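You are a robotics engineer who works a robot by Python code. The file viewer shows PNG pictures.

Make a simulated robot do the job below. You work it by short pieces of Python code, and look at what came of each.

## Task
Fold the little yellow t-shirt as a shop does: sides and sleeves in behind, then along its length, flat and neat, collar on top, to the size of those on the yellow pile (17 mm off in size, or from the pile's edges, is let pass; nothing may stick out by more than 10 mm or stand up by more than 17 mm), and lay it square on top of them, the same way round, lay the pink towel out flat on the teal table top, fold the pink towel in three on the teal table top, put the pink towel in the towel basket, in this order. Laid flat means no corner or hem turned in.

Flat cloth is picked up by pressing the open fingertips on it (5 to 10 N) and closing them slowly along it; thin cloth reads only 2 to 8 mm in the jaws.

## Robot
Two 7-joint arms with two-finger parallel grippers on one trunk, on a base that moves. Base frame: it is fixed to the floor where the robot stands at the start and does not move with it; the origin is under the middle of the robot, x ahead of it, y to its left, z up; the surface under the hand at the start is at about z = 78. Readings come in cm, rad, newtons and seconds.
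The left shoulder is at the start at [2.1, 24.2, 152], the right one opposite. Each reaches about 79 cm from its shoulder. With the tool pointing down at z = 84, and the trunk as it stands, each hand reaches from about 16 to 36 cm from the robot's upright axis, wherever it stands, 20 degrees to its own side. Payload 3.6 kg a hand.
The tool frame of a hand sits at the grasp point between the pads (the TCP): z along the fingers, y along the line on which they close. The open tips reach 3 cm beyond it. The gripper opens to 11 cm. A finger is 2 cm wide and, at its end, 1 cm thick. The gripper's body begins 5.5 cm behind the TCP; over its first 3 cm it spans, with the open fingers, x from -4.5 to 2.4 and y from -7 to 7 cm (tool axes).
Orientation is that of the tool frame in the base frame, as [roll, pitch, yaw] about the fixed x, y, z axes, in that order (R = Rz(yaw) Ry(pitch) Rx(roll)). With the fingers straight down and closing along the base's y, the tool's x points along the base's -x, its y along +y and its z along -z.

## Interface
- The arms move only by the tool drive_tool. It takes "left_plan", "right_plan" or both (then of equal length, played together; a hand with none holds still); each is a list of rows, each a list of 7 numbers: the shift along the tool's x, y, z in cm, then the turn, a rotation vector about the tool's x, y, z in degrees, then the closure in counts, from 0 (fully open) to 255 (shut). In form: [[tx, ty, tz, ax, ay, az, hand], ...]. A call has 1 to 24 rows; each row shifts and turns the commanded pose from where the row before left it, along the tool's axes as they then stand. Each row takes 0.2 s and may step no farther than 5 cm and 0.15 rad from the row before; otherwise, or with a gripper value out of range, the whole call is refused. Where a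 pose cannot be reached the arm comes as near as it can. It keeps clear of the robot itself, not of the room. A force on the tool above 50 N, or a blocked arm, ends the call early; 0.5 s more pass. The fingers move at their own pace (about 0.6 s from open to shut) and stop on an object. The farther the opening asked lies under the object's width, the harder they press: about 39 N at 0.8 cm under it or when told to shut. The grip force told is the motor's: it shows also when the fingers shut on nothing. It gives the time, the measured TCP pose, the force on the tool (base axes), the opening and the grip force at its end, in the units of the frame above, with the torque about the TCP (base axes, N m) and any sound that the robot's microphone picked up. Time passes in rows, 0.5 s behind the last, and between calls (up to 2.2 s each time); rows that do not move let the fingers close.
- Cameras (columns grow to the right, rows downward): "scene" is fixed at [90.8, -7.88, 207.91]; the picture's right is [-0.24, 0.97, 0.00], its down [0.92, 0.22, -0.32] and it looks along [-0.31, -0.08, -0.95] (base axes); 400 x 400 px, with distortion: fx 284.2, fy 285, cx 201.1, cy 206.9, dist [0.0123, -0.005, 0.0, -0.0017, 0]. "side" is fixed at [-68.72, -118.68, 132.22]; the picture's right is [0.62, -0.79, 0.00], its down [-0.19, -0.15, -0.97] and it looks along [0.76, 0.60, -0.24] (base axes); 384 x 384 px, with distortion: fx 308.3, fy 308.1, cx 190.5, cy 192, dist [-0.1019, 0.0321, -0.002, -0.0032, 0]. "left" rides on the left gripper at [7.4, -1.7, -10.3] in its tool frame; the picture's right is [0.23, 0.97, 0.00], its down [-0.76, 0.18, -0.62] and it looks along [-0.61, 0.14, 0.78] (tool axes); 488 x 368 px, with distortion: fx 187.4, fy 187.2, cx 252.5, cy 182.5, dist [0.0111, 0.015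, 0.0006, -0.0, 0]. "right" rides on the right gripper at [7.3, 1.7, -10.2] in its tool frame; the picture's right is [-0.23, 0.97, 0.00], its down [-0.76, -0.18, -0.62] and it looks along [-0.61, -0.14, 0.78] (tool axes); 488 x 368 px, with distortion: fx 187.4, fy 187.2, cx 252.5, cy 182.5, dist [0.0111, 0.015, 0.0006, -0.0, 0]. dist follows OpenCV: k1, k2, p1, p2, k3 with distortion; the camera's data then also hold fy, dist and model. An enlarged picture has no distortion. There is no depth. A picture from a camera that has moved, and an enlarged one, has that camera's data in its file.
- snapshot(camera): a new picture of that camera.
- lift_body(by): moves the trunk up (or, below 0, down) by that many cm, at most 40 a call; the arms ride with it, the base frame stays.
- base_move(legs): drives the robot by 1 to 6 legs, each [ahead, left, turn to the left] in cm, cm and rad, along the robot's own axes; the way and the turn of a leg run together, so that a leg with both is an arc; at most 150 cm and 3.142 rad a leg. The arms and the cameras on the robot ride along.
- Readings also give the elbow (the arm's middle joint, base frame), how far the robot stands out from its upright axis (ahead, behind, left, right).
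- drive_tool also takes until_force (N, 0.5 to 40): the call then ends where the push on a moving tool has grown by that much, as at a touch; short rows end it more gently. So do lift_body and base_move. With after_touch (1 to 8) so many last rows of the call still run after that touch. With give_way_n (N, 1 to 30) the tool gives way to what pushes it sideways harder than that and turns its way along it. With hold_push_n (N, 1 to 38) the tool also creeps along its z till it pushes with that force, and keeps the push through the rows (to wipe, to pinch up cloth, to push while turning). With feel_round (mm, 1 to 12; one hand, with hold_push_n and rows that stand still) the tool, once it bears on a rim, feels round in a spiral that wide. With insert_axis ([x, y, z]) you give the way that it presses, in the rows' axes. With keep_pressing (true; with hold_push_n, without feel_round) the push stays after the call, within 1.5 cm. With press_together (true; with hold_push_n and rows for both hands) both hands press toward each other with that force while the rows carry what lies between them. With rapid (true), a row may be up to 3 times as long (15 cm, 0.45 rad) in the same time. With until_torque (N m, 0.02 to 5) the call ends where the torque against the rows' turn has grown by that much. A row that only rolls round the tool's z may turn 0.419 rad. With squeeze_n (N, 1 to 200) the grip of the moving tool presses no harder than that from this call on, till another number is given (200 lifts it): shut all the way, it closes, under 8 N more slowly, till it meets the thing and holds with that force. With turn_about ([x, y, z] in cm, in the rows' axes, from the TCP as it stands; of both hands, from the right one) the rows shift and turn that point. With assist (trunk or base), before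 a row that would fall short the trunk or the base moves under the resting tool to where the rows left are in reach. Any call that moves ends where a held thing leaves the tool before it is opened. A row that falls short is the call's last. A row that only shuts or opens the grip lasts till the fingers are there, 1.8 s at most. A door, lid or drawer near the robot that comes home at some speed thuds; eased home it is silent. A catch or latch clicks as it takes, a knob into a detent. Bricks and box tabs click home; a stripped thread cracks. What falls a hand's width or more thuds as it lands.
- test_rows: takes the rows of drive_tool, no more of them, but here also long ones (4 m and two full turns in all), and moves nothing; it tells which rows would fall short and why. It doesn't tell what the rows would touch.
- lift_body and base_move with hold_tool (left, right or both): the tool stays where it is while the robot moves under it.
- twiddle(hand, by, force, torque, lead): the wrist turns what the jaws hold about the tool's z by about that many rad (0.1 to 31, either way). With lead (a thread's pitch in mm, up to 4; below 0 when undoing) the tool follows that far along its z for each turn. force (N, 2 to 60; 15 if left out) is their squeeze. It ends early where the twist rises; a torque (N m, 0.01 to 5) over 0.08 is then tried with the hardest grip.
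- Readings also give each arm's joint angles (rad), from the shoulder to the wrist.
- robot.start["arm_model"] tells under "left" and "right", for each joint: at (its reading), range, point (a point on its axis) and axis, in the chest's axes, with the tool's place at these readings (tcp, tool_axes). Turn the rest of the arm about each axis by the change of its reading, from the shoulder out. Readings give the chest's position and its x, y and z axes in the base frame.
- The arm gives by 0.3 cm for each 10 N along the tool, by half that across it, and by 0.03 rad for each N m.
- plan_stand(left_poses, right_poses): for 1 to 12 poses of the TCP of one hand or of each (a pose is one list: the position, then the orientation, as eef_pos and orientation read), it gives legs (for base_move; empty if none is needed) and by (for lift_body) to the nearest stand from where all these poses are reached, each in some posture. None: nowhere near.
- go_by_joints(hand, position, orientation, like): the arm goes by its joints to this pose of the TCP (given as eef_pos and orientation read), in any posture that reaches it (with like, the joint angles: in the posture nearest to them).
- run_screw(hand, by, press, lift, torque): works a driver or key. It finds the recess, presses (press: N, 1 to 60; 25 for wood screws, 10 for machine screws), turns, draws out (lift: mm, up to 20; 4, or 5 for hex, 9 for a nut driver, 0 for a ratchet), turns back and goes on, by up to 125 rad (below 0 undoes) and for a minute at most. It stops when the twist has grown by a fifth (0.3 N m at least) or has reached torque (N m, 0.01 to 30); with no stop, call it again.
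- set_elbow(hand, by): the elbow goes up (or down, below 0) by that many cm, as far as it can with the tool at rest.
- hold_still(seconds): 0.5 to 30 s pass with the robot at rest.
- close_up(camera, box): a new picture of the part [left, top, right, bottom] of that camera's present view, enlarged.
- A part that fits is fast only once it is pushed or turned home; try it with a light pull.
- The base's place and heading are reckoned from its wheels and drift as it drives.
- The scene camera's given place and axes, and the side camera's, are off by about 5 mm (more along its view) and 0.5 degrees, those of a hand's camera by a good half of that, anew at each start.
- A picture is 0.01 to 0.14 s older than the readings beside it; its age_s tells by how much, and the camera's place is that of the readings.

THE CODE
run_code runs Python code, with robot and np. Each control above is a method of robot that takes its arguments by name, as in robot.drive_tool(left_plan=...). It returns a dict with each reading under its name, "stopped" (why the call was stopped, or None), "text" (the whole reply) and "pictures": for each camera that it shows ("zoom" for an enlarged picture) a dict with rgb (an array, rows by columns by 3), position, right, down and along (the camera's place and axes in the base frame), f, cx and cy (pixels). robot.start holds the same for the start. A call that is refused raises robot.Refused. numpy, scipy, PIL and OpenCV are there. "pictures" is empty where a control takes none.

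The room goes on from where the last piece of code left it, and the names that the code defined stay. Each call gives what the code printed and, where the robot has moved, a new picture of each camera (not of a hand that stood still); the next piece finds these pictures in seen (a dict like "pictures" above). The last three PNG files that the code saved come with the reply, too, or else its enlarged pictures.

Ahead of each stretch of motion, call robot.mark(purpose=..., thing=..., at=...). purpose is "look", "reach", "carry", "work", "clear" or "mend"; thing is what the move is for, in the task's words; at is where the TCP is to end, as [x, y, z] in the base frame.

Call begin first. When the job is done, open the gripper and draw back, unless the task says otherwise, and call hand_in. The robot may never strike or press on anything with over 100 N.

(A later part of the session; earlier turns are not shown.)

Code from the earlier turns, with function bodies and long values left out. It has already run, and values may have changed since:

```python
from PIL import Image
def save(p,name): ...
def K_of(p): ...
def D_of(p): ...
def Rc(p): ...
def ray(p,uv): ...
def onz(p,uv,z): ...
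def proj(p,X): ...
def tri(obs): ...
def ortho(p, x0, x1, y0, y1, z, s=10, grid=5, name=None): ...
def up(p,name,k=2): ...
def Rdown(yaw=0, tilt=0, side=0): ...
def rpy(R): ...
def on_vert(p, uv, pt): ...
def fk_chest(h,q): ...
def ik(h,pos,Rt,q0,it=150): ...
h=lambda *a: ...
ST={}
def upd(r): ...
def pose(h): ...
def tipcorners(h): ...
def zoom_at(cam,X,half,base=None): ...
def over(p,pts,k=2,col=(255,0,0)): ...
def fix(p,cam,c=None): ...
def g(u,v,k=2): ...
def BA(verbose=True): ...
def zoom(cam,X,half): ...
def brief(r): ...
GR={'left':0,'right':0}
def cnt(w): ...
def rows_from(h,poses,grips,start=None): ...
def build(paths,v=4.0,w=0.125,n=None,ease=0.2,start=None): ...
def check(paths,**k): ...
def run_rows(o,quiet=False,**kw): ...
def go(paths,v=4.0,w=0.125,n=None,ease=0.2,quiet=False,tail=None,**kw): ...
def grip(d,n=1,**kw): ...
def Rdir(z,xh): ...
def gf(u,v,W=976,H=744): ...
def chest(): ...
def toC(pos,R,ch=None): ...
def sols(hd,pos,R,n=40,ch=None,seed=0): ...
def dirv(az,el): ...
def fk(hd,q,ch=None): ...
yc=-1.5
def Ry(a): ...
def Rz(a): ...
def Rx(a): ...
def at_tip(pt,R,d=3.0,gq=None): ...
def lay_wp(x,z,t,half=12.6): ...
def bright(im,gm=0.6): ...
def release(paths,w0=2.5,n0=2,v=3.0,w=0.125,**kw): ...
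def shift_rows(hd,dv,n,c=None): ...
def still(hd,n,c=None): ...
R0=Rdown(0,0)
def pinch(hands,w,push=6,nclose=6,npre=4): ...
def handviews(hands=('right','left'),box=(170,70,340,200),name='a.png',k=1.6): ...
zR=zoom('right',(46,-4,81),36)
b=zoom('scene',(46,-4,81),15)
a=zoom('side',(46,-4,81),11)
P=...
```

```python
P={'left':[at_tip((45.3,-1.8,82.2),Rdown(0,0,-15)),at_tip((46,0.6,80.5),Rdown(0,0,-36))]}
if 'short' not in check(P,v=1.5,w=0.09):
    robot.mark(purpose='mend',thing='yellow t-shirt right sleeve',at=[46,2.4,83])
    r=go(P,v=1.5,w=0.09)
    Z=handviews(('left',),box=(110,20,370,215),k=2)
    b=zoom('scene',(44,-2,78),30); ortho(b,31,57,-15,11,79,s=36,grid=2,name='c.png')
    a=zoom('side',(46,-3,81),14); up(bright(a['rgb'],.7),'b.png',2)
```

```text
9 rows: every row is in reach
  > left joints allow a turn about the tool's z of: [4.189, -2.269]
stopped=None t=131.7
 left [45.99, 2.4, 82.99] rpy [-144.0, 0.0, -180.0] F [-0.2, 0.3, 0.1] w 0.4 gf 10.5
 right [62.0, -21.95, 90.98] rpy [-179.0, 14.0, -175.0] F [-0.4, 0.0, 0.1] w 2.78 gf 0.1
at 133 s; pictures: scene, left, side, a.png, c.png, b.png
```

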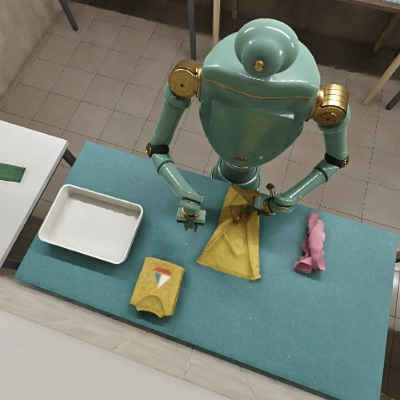

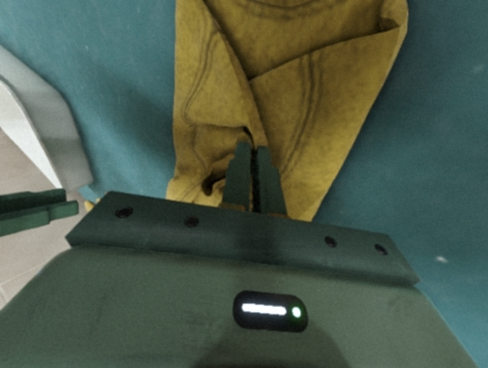

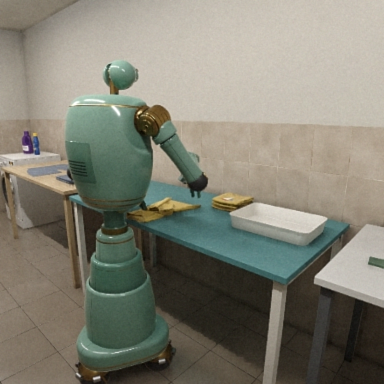

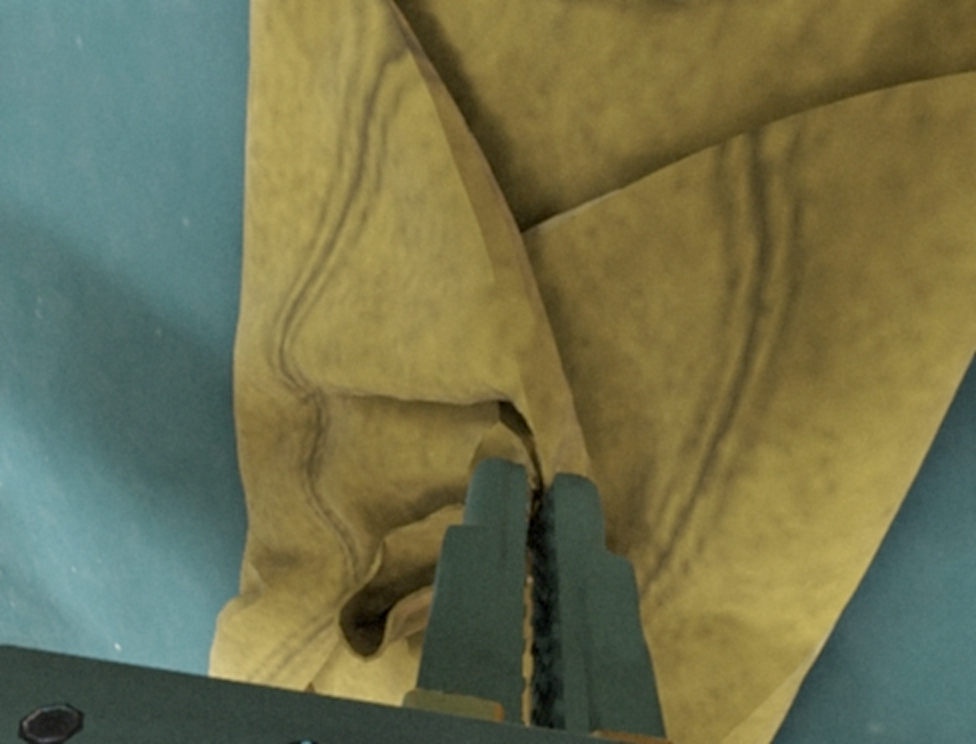

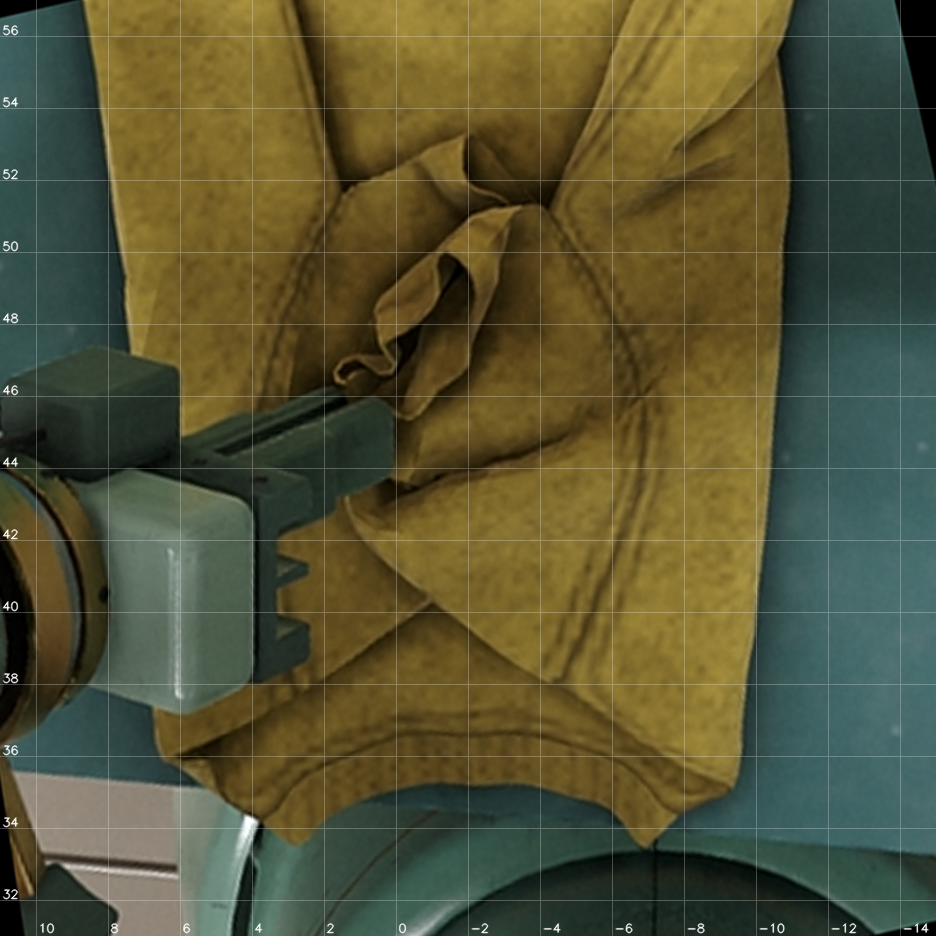

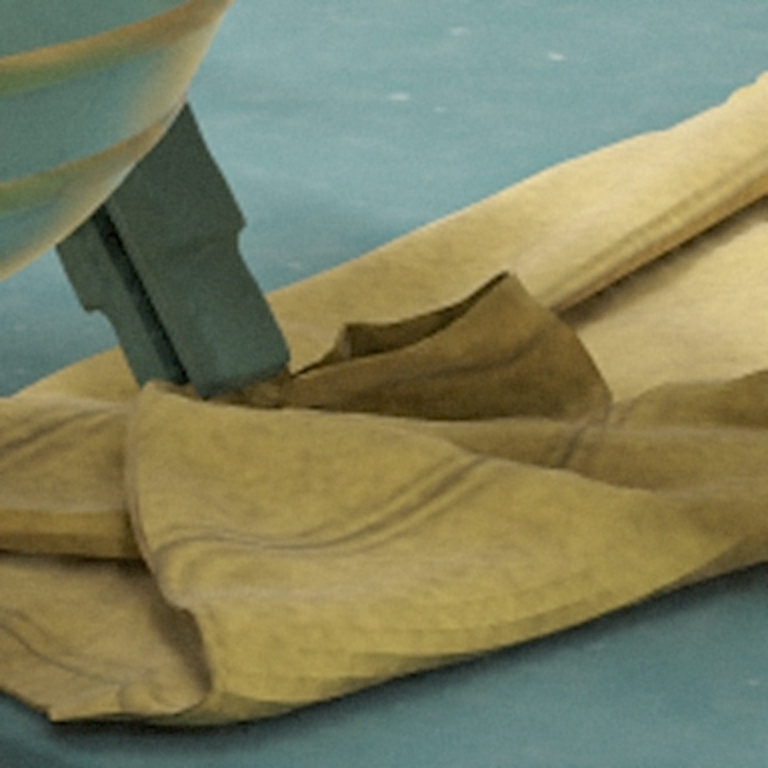

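```python
w1=at_tip((45.6,-1.3,80.2),Rdown(0,0,-20))
o0=build({'left':[w1]},v=1.0,w=0.09)
w2=at_tip((45.6,-1.0,80.3),Rdown(0,0,-14))
o1={'left':rows_from('left',[w1[:2],w2[:2]],[cnt(1.6),cnt(2.6)],start=w1[:2])}
path=[at_tip((45.3,3.2,80.2),Rdown(0,0,-12)),at_tip((46,5,83),Rdown(0,0,-14)),((50,12,90),Rdown(-20,0,-12))]
o2=build({'left':path},start={'left':w2[:2]},v=2.4)
for row in o2['left']: row[6]=cnt(2.6)
o={'left':o0['left']+o1['left']+o2['left']}
t=robot.test_rows(left_plan=o['left'])['text']; print(len(o['left']),t)
if 'short' not in t:
    robot.mark(purpose='mend',thing='yellow t-shirt right sleeve',at=[50,12,90])
    r=run_rows(o)
    Z=handviews(('left',),box=(20,0,300,210),k=2)
    b=zoom('scene',(44,-2,78),30); ortho(b,31,57,-15,11,79,s=36,grid=2,name='c.png')
    a=zoom('side',(46,-3,81),14); up(bright(a['rgb'],.7),'b.png',2)
```

```text
15 every row is in reach
  > left joints allow a turn about the tool's z of: [4.189, -1.92]
stopped=None t=136.0
 left [50.0, 11.98, 90.01] rpy [-169.0, 4.0, 160.0] F [-0.1, 0.2, 0.0] w 2.61 gf 0.1
 right [62.0, -21.95, 90.98] rpy [-179.0, 14.0, -175.0] F [-0.3, -0.1, -0.2] w 2.78 gf 0.0
at 136 s; pictures: scene, left, side, a.png, c.png, b.png
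```

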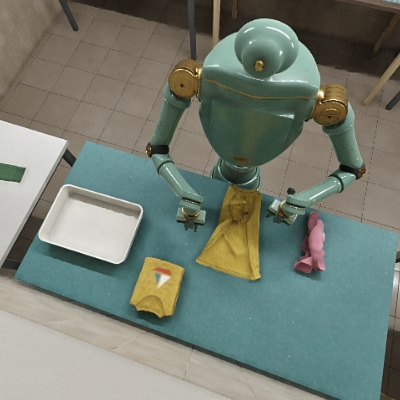

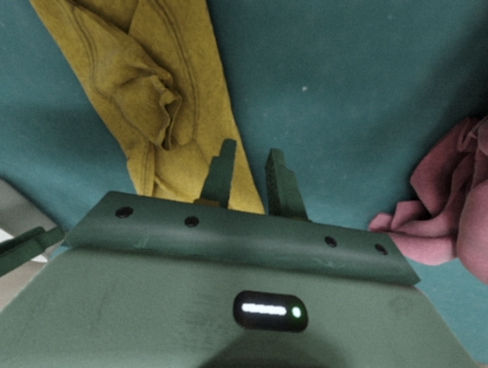

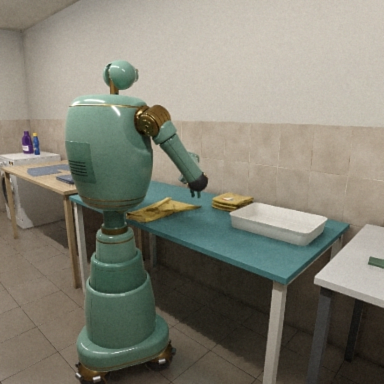

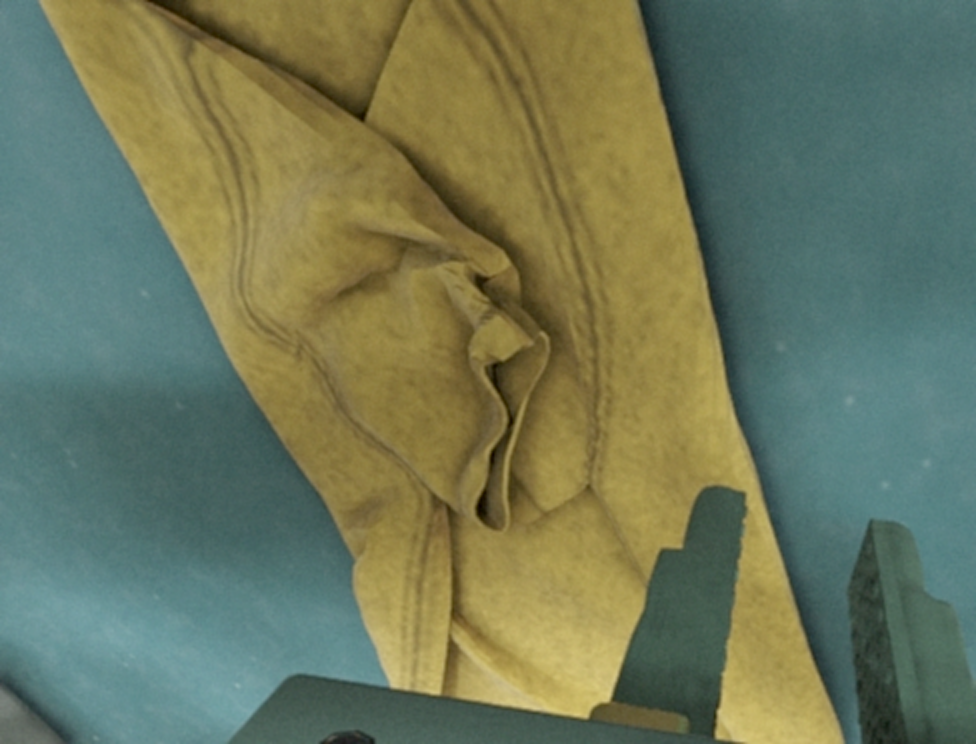

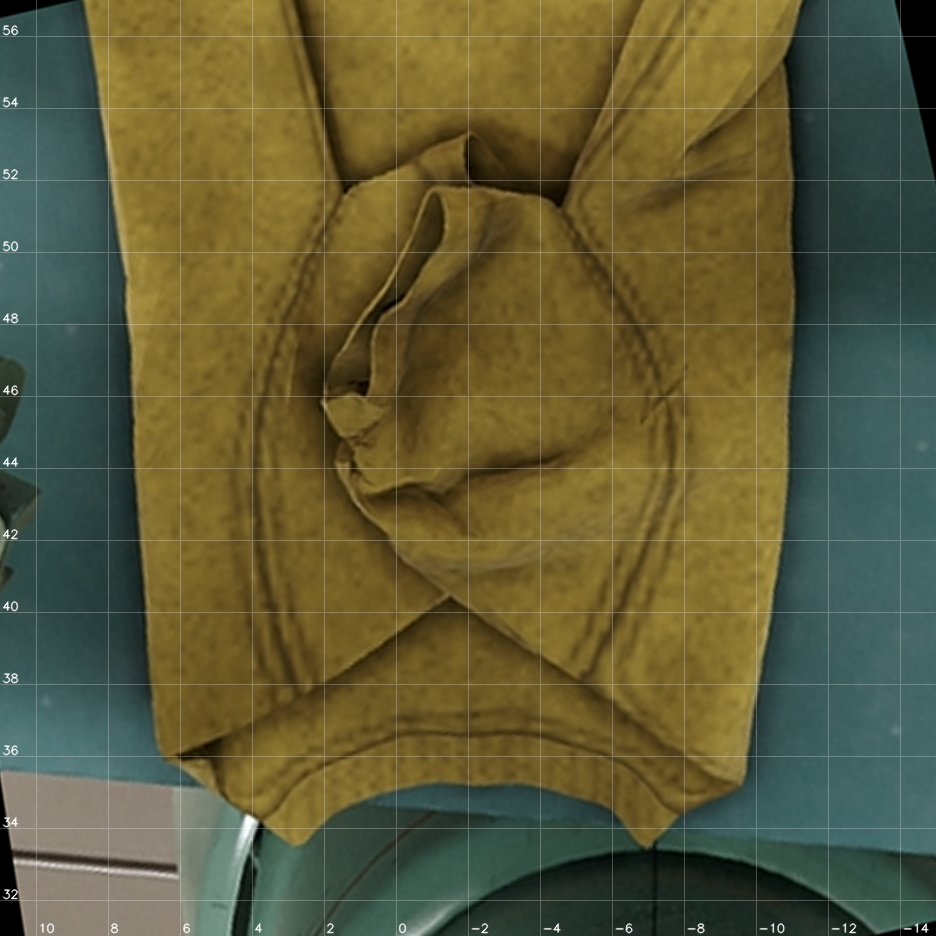

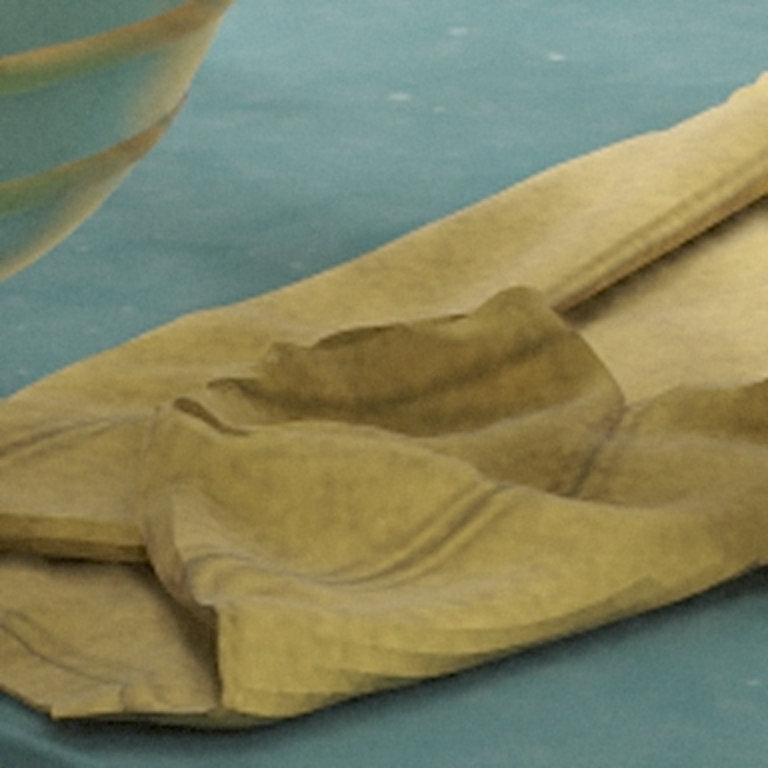

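```python
zR=zoom('right',(71,-14,79),55); up(bright(zR['rgb'],.8),'a.png',2)
a=zoom('side',(70,-4,79),24); up(bright(a['rgb'],.8),'b.png',2)
b2=zoom('scene',(72,-13,79),16); b3=zoom('scene',(72,9,79),16)
up(bright(np.hstack([b2['rgb'],b3['rgb']]),.8),'c.png',2)
```

```text
at 136 s; pictures: a.png, b.png, c.png
```

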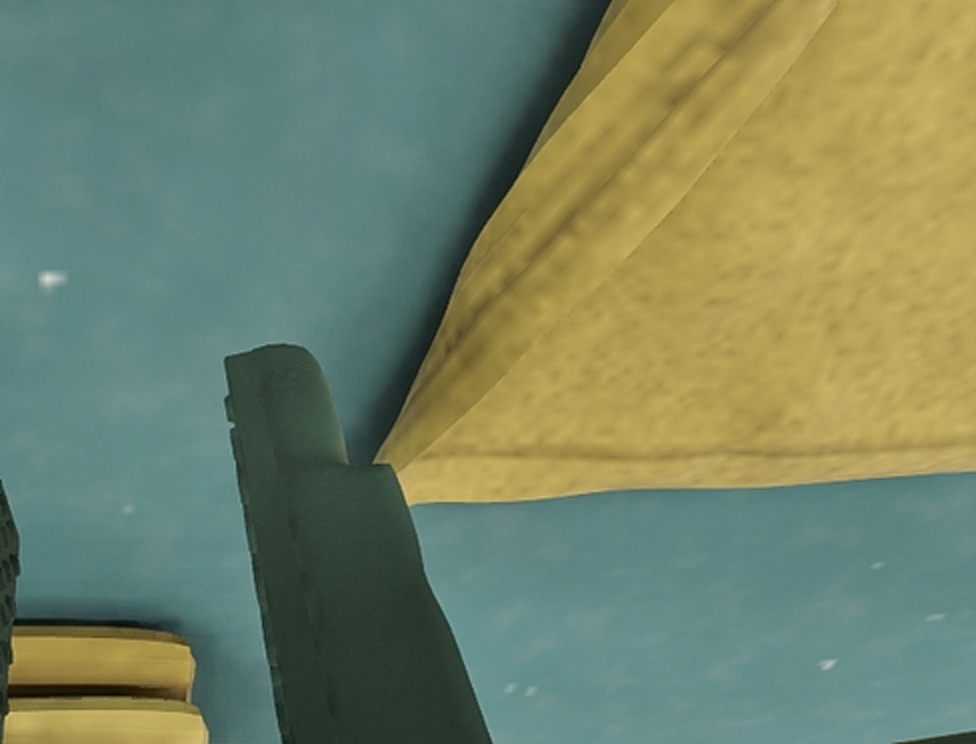

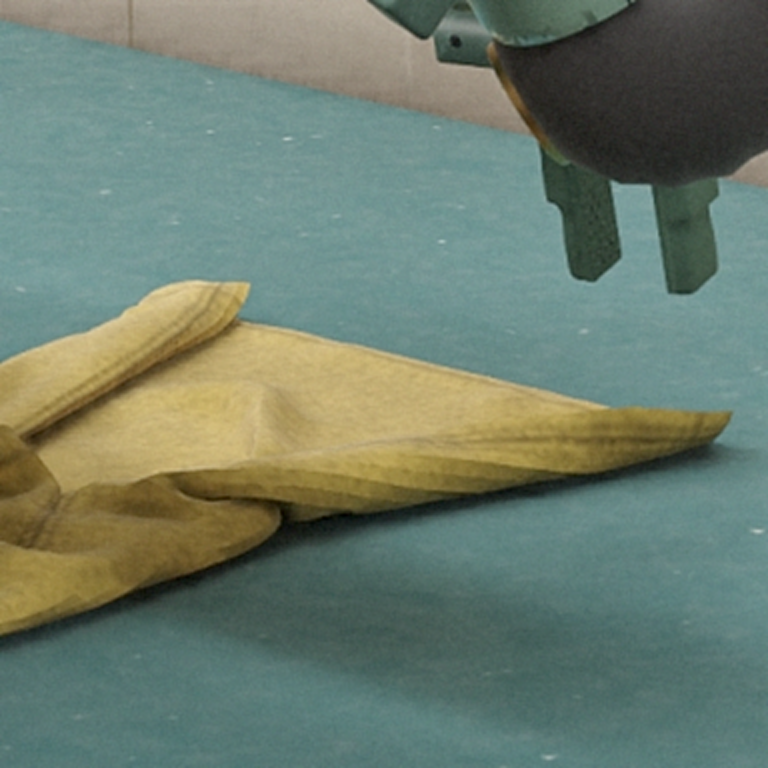

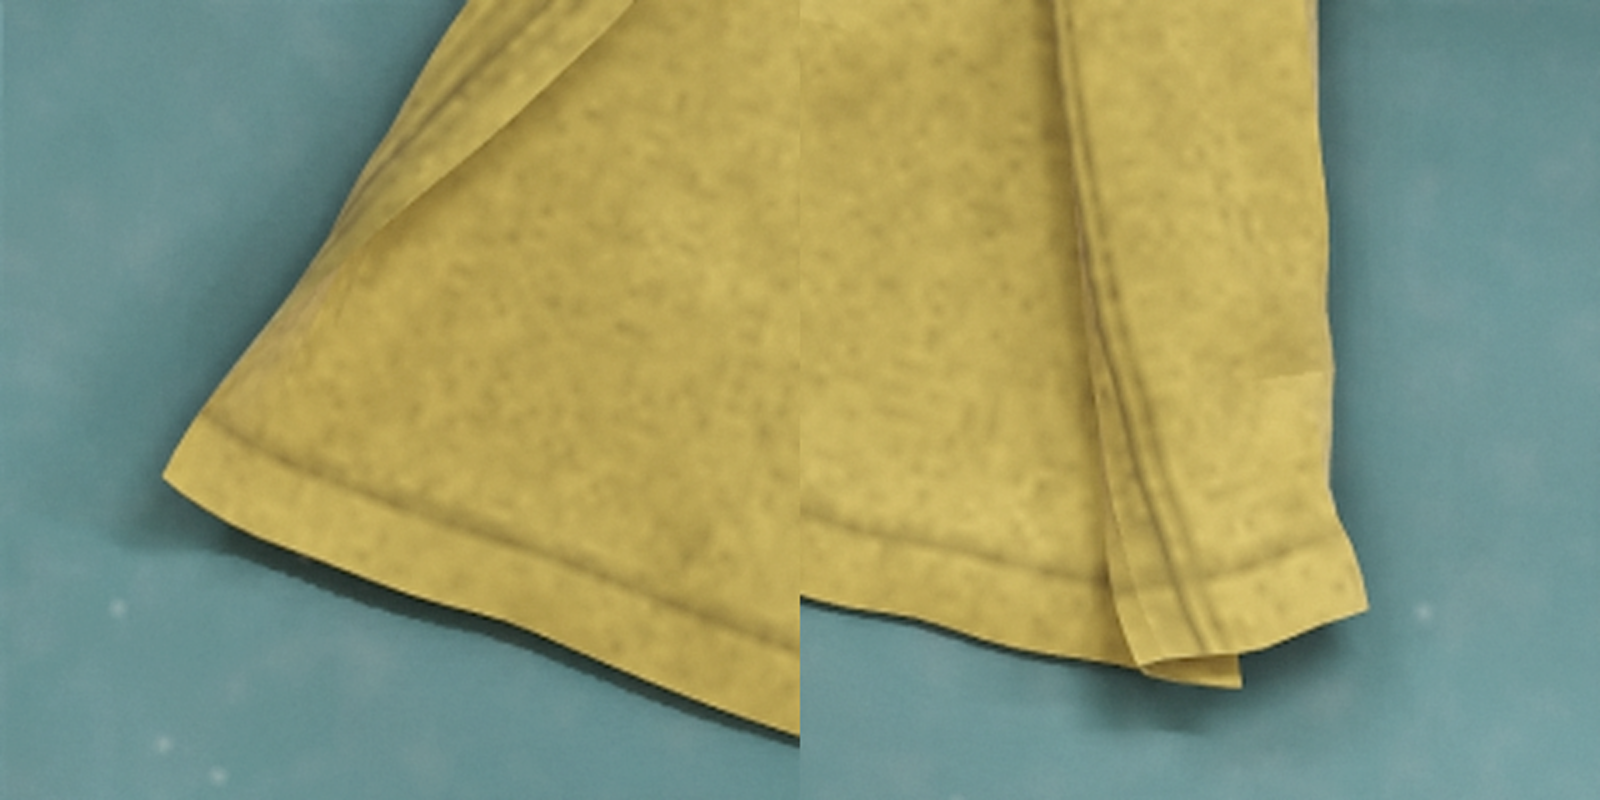

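```python
print('R corner',tri([(b2,g(163,477)),(a,g(732,412))]))
print('L flap corner',tri([(b3,g(340,665)),(a,g(250,283))]))
print('L base corner',onz(b3,g(442,687),78.3),'L fold corner',onz(b3,g(567,608),80))
for uv in ((290,300),(330,240)): print('R edge',onz(b2,g(*uv),80.2))
for uv in ((293,380),(270,150)): print('L edge',onz(b3,g(*uv),79.5))
print(ST['robot x, y, heading'],ST['chest position'])
```

```text
R corner (array([ 74.36407566, -17.01695373,  79.48805126]), [np.float64(0.008151928194673681), np.float64(0.008151928194688032)])
L flap corner (array([76.61003978,  8.70637839, 79.74461946]), [np.float64(0.0557724260116298), np.float64(0.05577242601163119)])
L base corner [76.37430956 10.75536451 78.3       ] L fold corner [74.74407992 12.39207577 80.        ]
R edge [ 70.87927528 -15.50236391  80.2       ]
R edge [ 69.66536816 -15.05113783  80.2       ]
L edge [71.90180792  7.11691094 79.5       ]
L edge [68.00468601  6.00008286 79.5       ]
[17.69, -7.35, 0.001] [20.1, -7.16, 129.99]
at 136 s; pictures: none, as the robot has not moved
```

```python
robot.mark(purpose='reach',thing='yellow t-shirt right hem corner',at=[72,-14.8,81.6])
r=robot.base_move(legs=[[1.0,5.3,0]]); brief(r)
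r=robot.lift_body(by=-5); upd(r); print(r['text'])
def snap(cam): return fix(robot.snapshot(camera=cam)['pictures'][cam],cam)
Rr_=snap('right'); zA=zoom('scene',(72,-20,78),30)
Image.fromarray(np.hstack([ortho(z,62,82,-30,-10,77.9,s=30,grid=0) for z in(Rr_,zA)])).save('b.png')
```

```text
stopped=None t=137.3
 left [50.93, 17.53, 89.9] rpy [-169.0, 4.0, 161.0] F [0.3, 0.1, 0.2] w 2.61 gf 0.0
 right [63.03, -16.41, 90.97] rpy [-178.0, 14.0, -174.0] F [-0.6, 0.0, 0.4] w 2.78 gf 0.1
time_s: 138.5
left_eef_pos: [50.88, 17.39, 84.97]
left_orientation: [-2.946, 0.075, 2.803]
left_ft_force: [-0.1, -0.4, 0.0]
left_moment: [0.05, 0.0, -0.01]
left_width: 2.61
left_gripper_force: 0.1
left_joint angles: [0.541, 0.906, -1.028, 2.14, 1.414, -1.628, 1.187]
left_elbow: [34.77, 45.29, 106.29]
right_eef_pos: [62.96, -16.58, 86.03]
right_orientation: [-3.117, 0.247, -3.046]
right_ft_force: [-0.4, 0.0, -0.2]
right_moment: [0.01, -0.05, -0.01]
right_width: 2.78
right_gripper_force: 0.1
right_joint angles: [0.482, 0.367, -0.7, 1.847, 1.091, -2.105, 1.374]
right_elbow: [37.3, -35.51, 97.99]
trunk travel left (down, up): [-36.3, 40.0]
robot x, y, heading: [18.66, -1.63, -0.01]
stands out: [47.0, 33.0, 54.0, 41.0]
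chest position: [22.15, -1.8, 124.99]
chest axes: [[0.9953, -0.0036, -0.0966], [0.0036, 1.0, 0.0], [0.0966, -0.0003, 0.9953]]
at 138 s; pictures: scene, right, left, side, b.png
```

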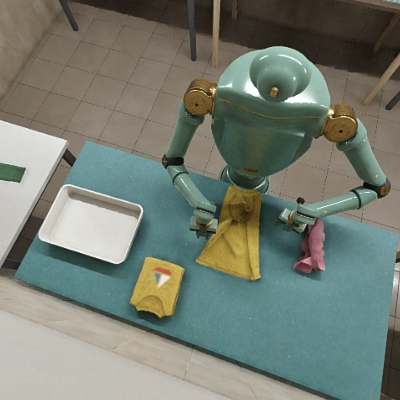

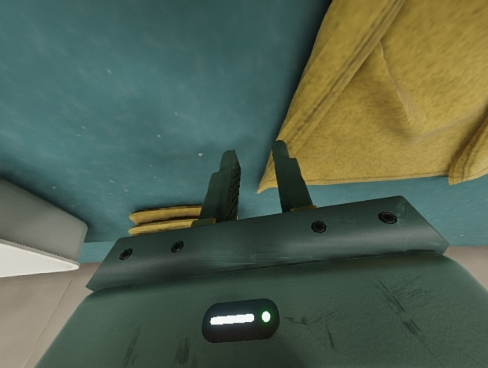

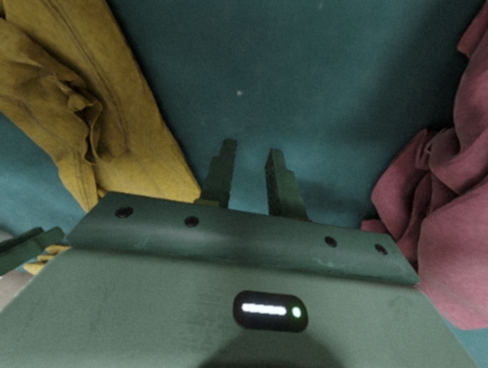

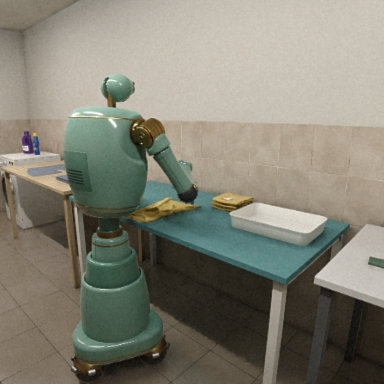

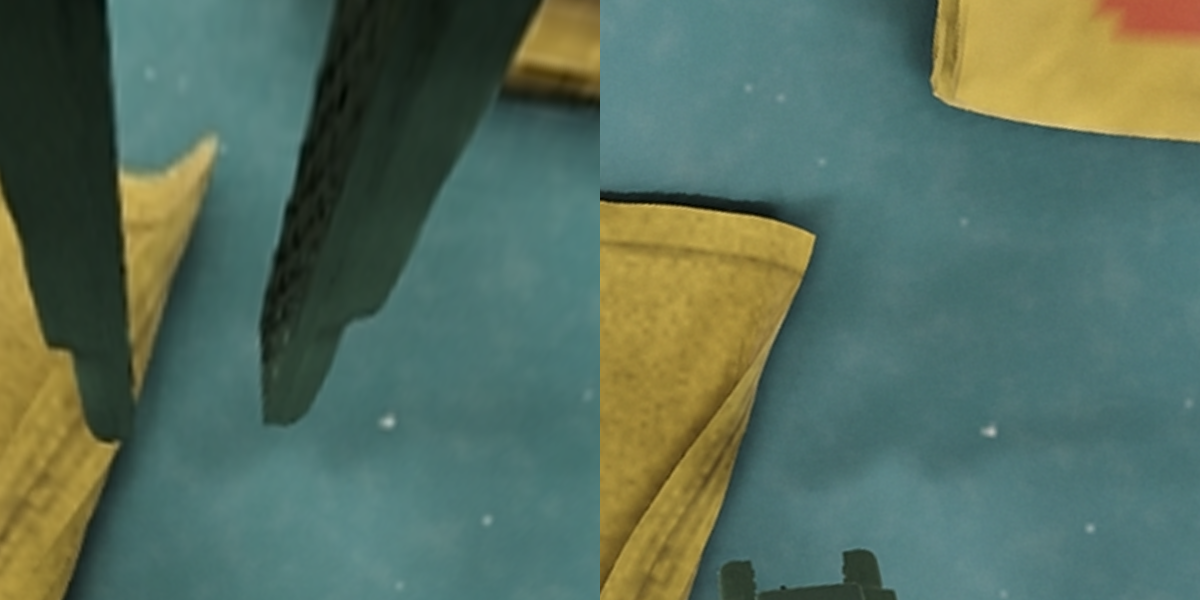

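```python
Rh=Rdown(0,12); Lp=Rdown(-70,0)
P={'right':[((69,-15,86),Rh,cnt(4.6)),at_tip((72.8,-14.8,82),Rh),at_tip((72.8,-14.8,78.85),Rh),at_tip((72.8,-14.8,78.8),Rh)],
   'left':[((49.5,5,88.5),Rdown(-50,0,-5),cnt(2.4)),((48.3,-4,86.3),Lp),((48.4,-3.0,83.6),Lp),((48.7,-0.2,82.7),Lp)]}
t=check(P,v=3)
check({'right':P['right']+[at_tip((75.5,-14.8,79.5),Rh),at_tip((75.5,-10,83),Rh),at_tip((75.5,-6.3,79.4),Rh),at_tip((75.5,-2.3,79.4),Rh)]})
if 'short' not in t:
    robot.mark(purpose='reach',thing='yellow t-shirt right hem corner',at=[72.2,-14.8,81.7])
    r=go(P,v=3)
    r=run_rows({'left':still('left',4)},hold_push_n=4,keep_pressing=True)
    Z=handviews()
```

```text
12 rows: every row is in reach
10 rows: every row is in reach
  > left joints allow a turn about the tool's z of: [4.014, -2.443] | right joints allow a turn about the tool's z of: [2.269, -4.363]
stopped=None t=141.4
 left [48.73, -0.23, 82.74] rpy [-180.0, 0.0, 110.0] F [0.0, -0.5, 0.0] w 2.3 gf 0.1
 right [72.18, -14.8, 81.69] rpy [180.0, 12.0, -180.0] F [-0.4, -0.1, 0.0] w 4.7 gf 0.0
  > left joints allow a turn about the tool's z of: [4.014, -2.443]
stopped=None t=142.7
 left [48.71, -0.19, 82.18] rpy [-180.0, 0.0, 110.0] F [0.0, -0.1, 0.7] w 2.3 gf 0.0
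 right [72.18, -14.81, 81.69] rpy [180.0, 12.0, -180.0] F [-0.3, -0.1, -0.1] w 4.7 gf 0.1
at 143 s; pictures: scene, right, left, side, a.png
```

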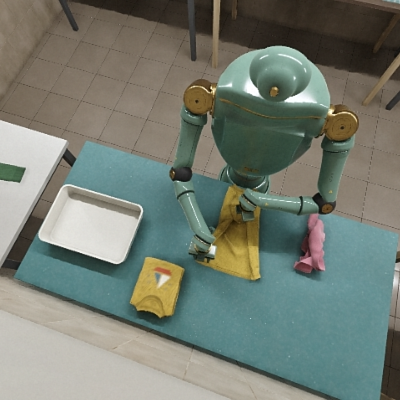

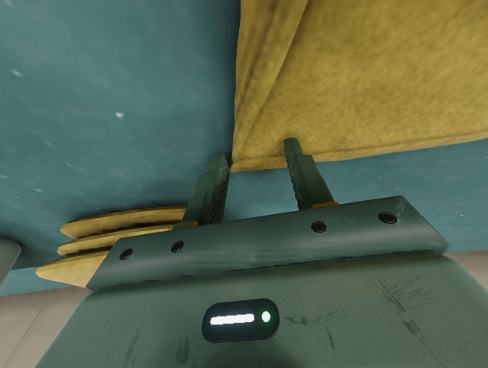

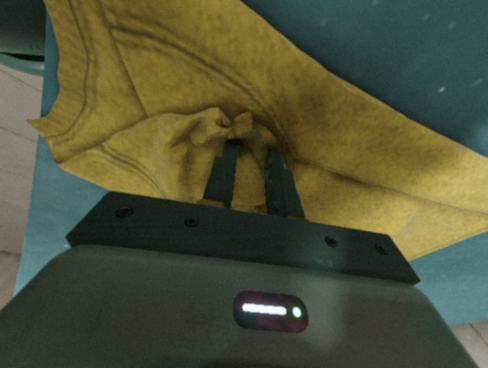

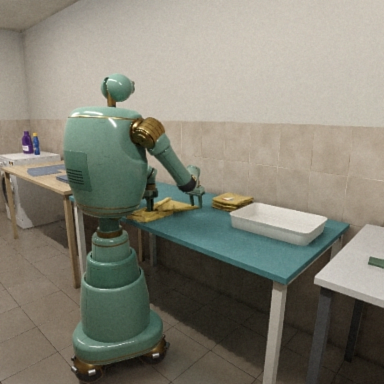

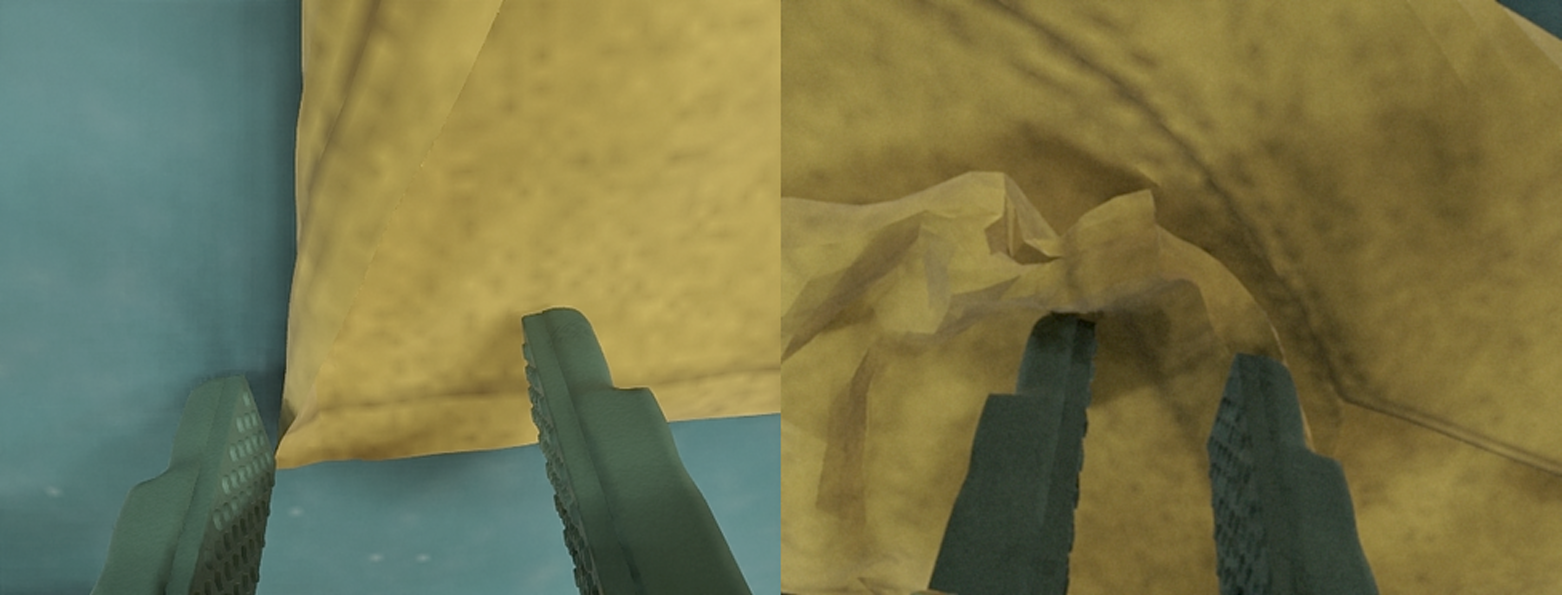

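```python
cs=[int(c) for c in np.linspace(cnt(4.6),255,7)[1:]]
oR=[[0,0,0.15 if i==0 else 0,0,0,0,c] for i,c in enumerate(cs)]+still('right',1,255)
oL=[[0,0,0.1,0,0,0,GR['left']] for i in range(3)]+still('left',4)
r=run_rows({'left':oL,'right':oR})
Z=handviews(('right',),k=2)
```

```text
> left joints allow a turn about the tool's z of: [4.014, -2.443] | right joints allow a turn about the tool's z of: [2.269, -4.363]
stopped=None t=144.6
 left [48.78, -0.26, 81.92] rpy [-180.0, 0.0, 110.0] F [0.2, 0.3, 1.6] w 2.3 gf 0.1
 right [72.23, -14.75, 81.54] rpy [-180.0, 12.0, -180.0] F [-0.1, 0.1, 0.2] w 0.3 gf 34.5
at 145 s; pictures: scene, right, side, a.png
```

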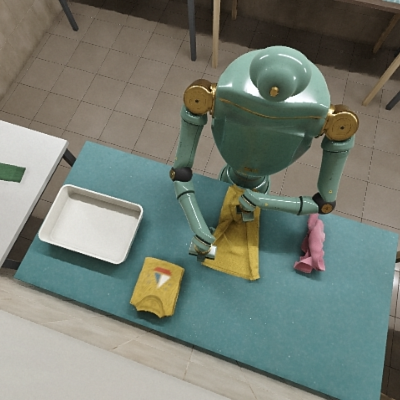

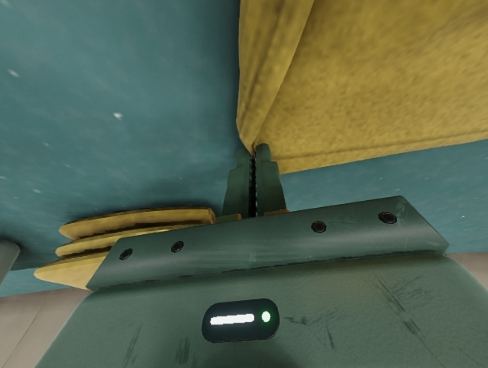

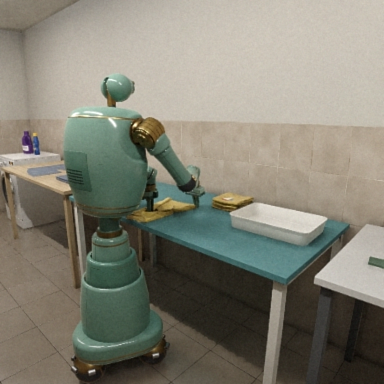

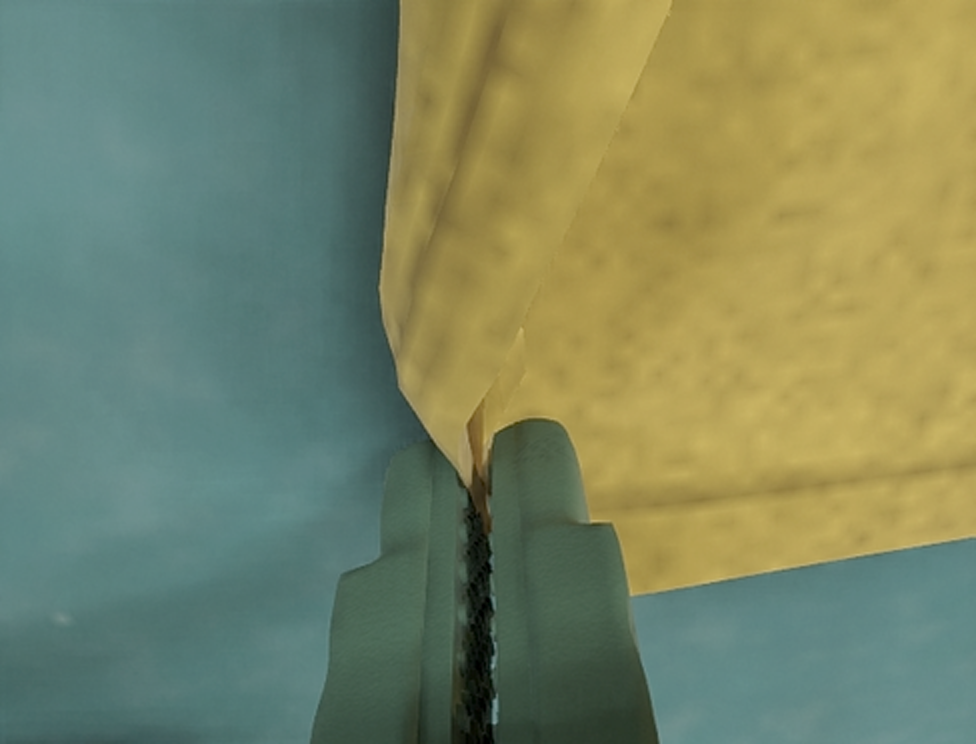

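```python
P={'right':[at_tip((73.6,-13.8,81.0),Rh),at_tip((75.0,-10.5,82.8),Rdown(0,13,-3)),at_tip((75.8,-7.6,81.5),Rdown(0,14,-5)),at_tip((75.9,-6.4,79.6),Rdown(0,14,-6))]}
if 'short' not in check(P,v=1.3):
    robot.mark(purpose='work',thing='yellow t-shirt right side',at=[75.2,-6.1,82.5])
    r=go(P,v=1.3)
    b=zoom('scene',(58,yc,78),60); ortho(b,30,84,-24,22,78.7,s=19,name='b.png')
    Z=handviews(('right',),box=(110,0,400,215),k=2)
    a=zoom('side',(66,-6,79),24); up(bright(a['rgb'],.8),'c.png',2)
```

```text
12 rows: every row is in reach
  > right joints allow a turn about the tool's z of: [2.094, -4.363]
stopped=None t=147.6
 left [48.78, -0.26, 81.92] rpy [-180.0, 0.0, 110.0] F [0.0, 0.4, 1.9] w 2.3 gf 0.1
 right [75.2, -6.13, 82.5] rpy [-174.0, 14.0, -179.0] F [-0.6, -0.1, -0.1] w 0.29 gf 33.8
at 148 s; pictures: scene, right, side, b.png, a.png, c.png
```

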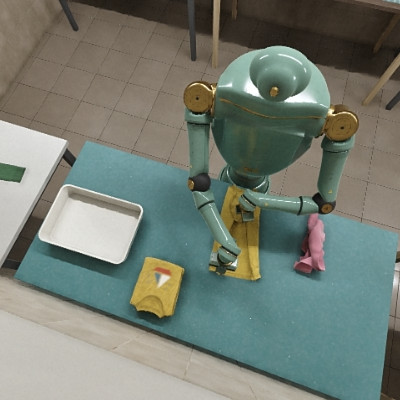

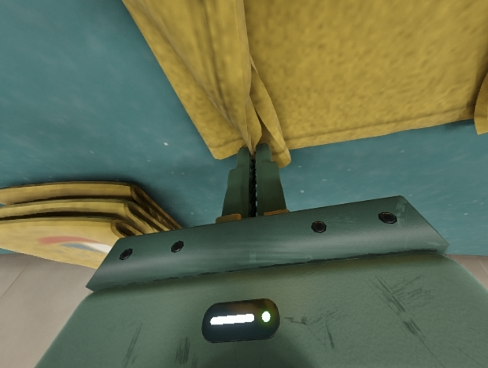

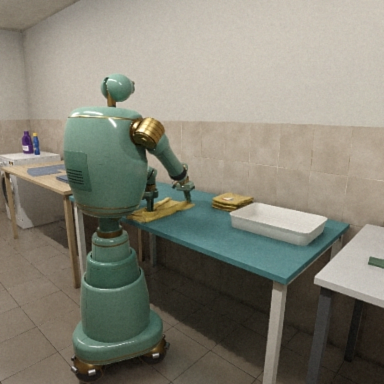

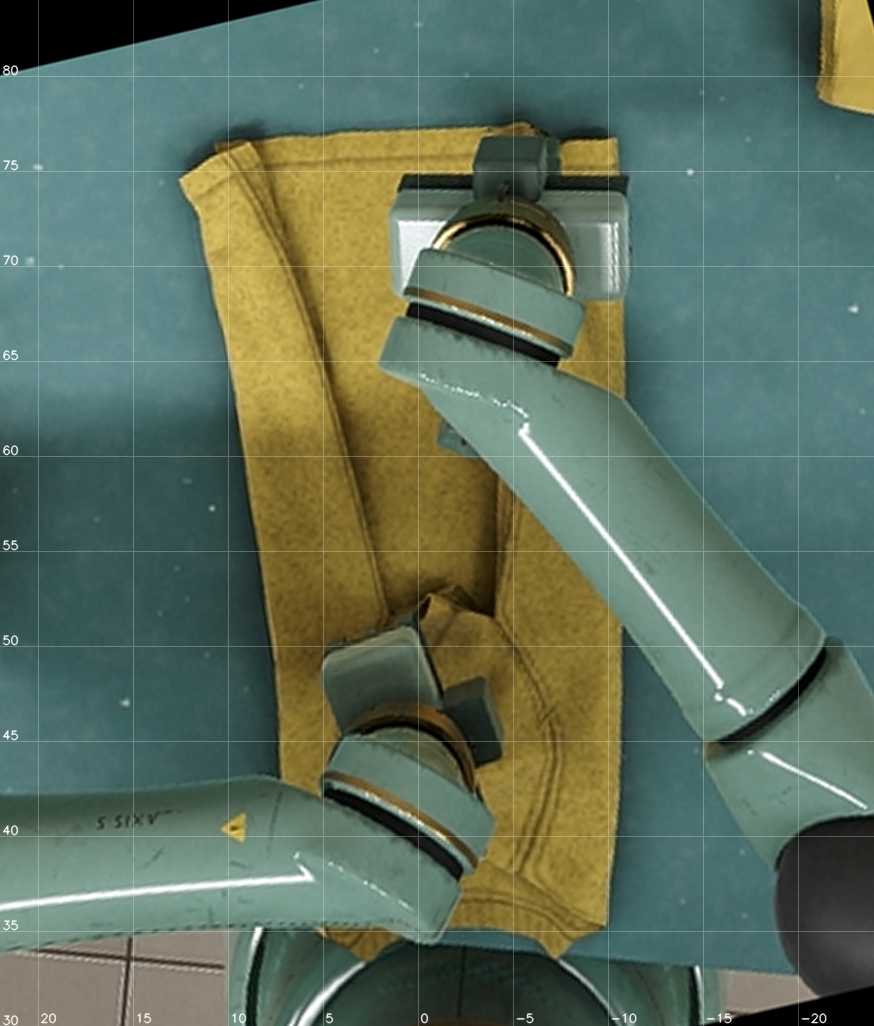

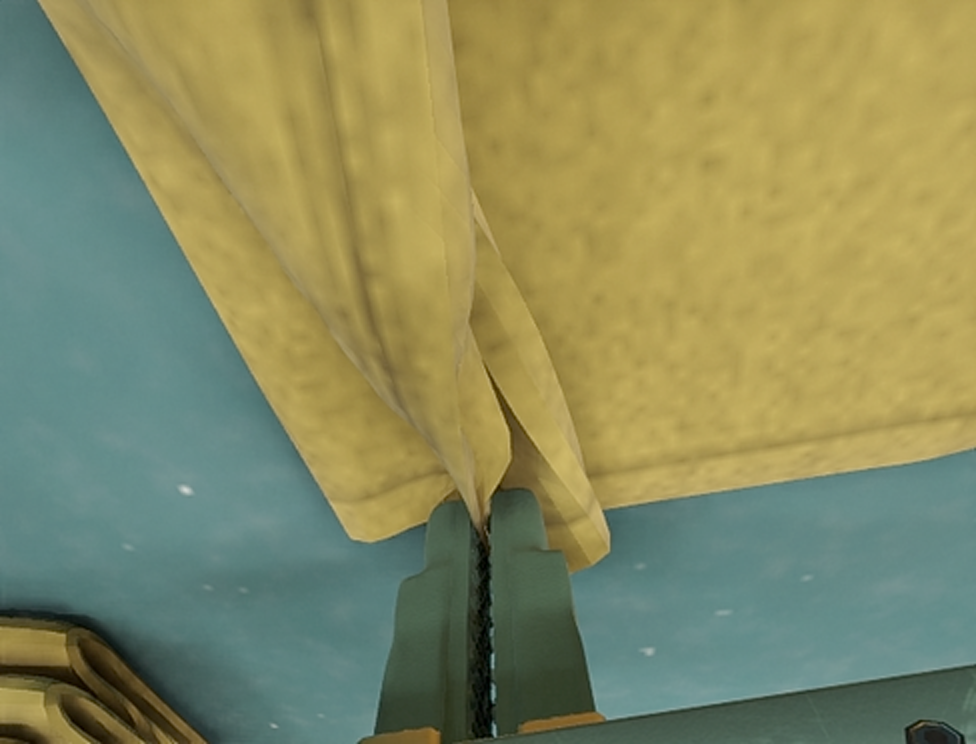

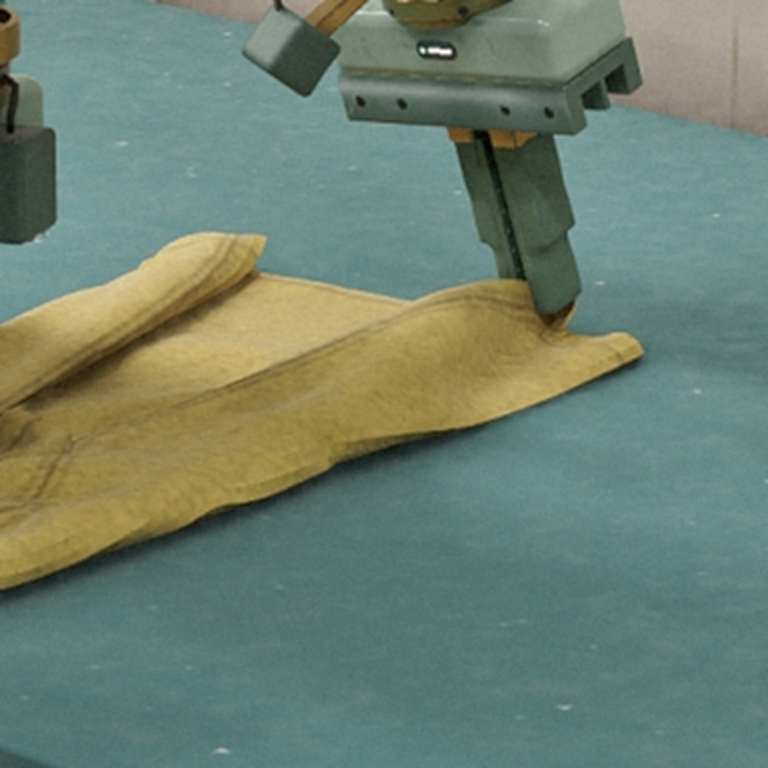

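```python
pl,Rl=pose('left')
w1=at_tip((75.9,-6.3,79.6),Rdown(0,14,-3))
o1={'right':rows_from('right',[w1[:2]]*2,[cnt(1.6),cnt(2.2)]),'left':still('left',2)}
path={'right':[at_tip((75.7,-3.0,79.45),Rdown(0,14,0)),at_tip((75,-2.6,82.5),Rdown(0,14,0)),((64,-11,89),Rdown(30,8)),((52,-16,90),Rdown(60,0))],
      'left':[(pl,Rl),(pl+np.array([0,0.3,3.5]),Rl),((56,11,89),Rdown(-30,6)),((66,11,88),Rdown(0,12))]}
o2=build(path,start={'right':w1[:2]},v=2.8)
for row in o2['right']: row[6]=cnt(2.2)
o={k:o1[k]+o2[k] for k in o1}
t=robot.test_rows(right_plan=o['right'],left_plan=o['left'])['text']; print(len(o['right']),t)
if 'short' not in t:
    robot.mark(purpose='reach',thing='yellow t-shirt left hem corner',at=[66,11,88])
    r=run_rows(o)
    b=zoom('scene',(58,yc,78),60); ortho(b,30,84,-24,22,78.7,s=19,name='b.png')
    zL=zoom('left',(73,9,79),60); up(bright(zL['rgb'],.85),'a.png',2)
    a=zoom('side',(72,0,79),20); up(bright(a['rgb'],.8),'c.png',2)
```

```text
18 every row is in reach
  > left joints allow a turn about the tool's z of: [4.712, -1.396] | right joints allow a turn about the tool's z of: [1.92, -4.189]
stopped=None t=152.2
 left [65.92, 11.06, 88.0] rpy [-180.0, 12.0, 180.0] F [-0.3, -0.1, 0.0] w 2.3 gf 0.0
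 right [51.93, -15.94, 89.93] rpy [180.0, 0.0, -120.0] F [0.1, 0.0, 0.0] w 2.19 gf 0.0
at 152 s; pictures: scene, right, left, side, b.png, a.png, c.png
```

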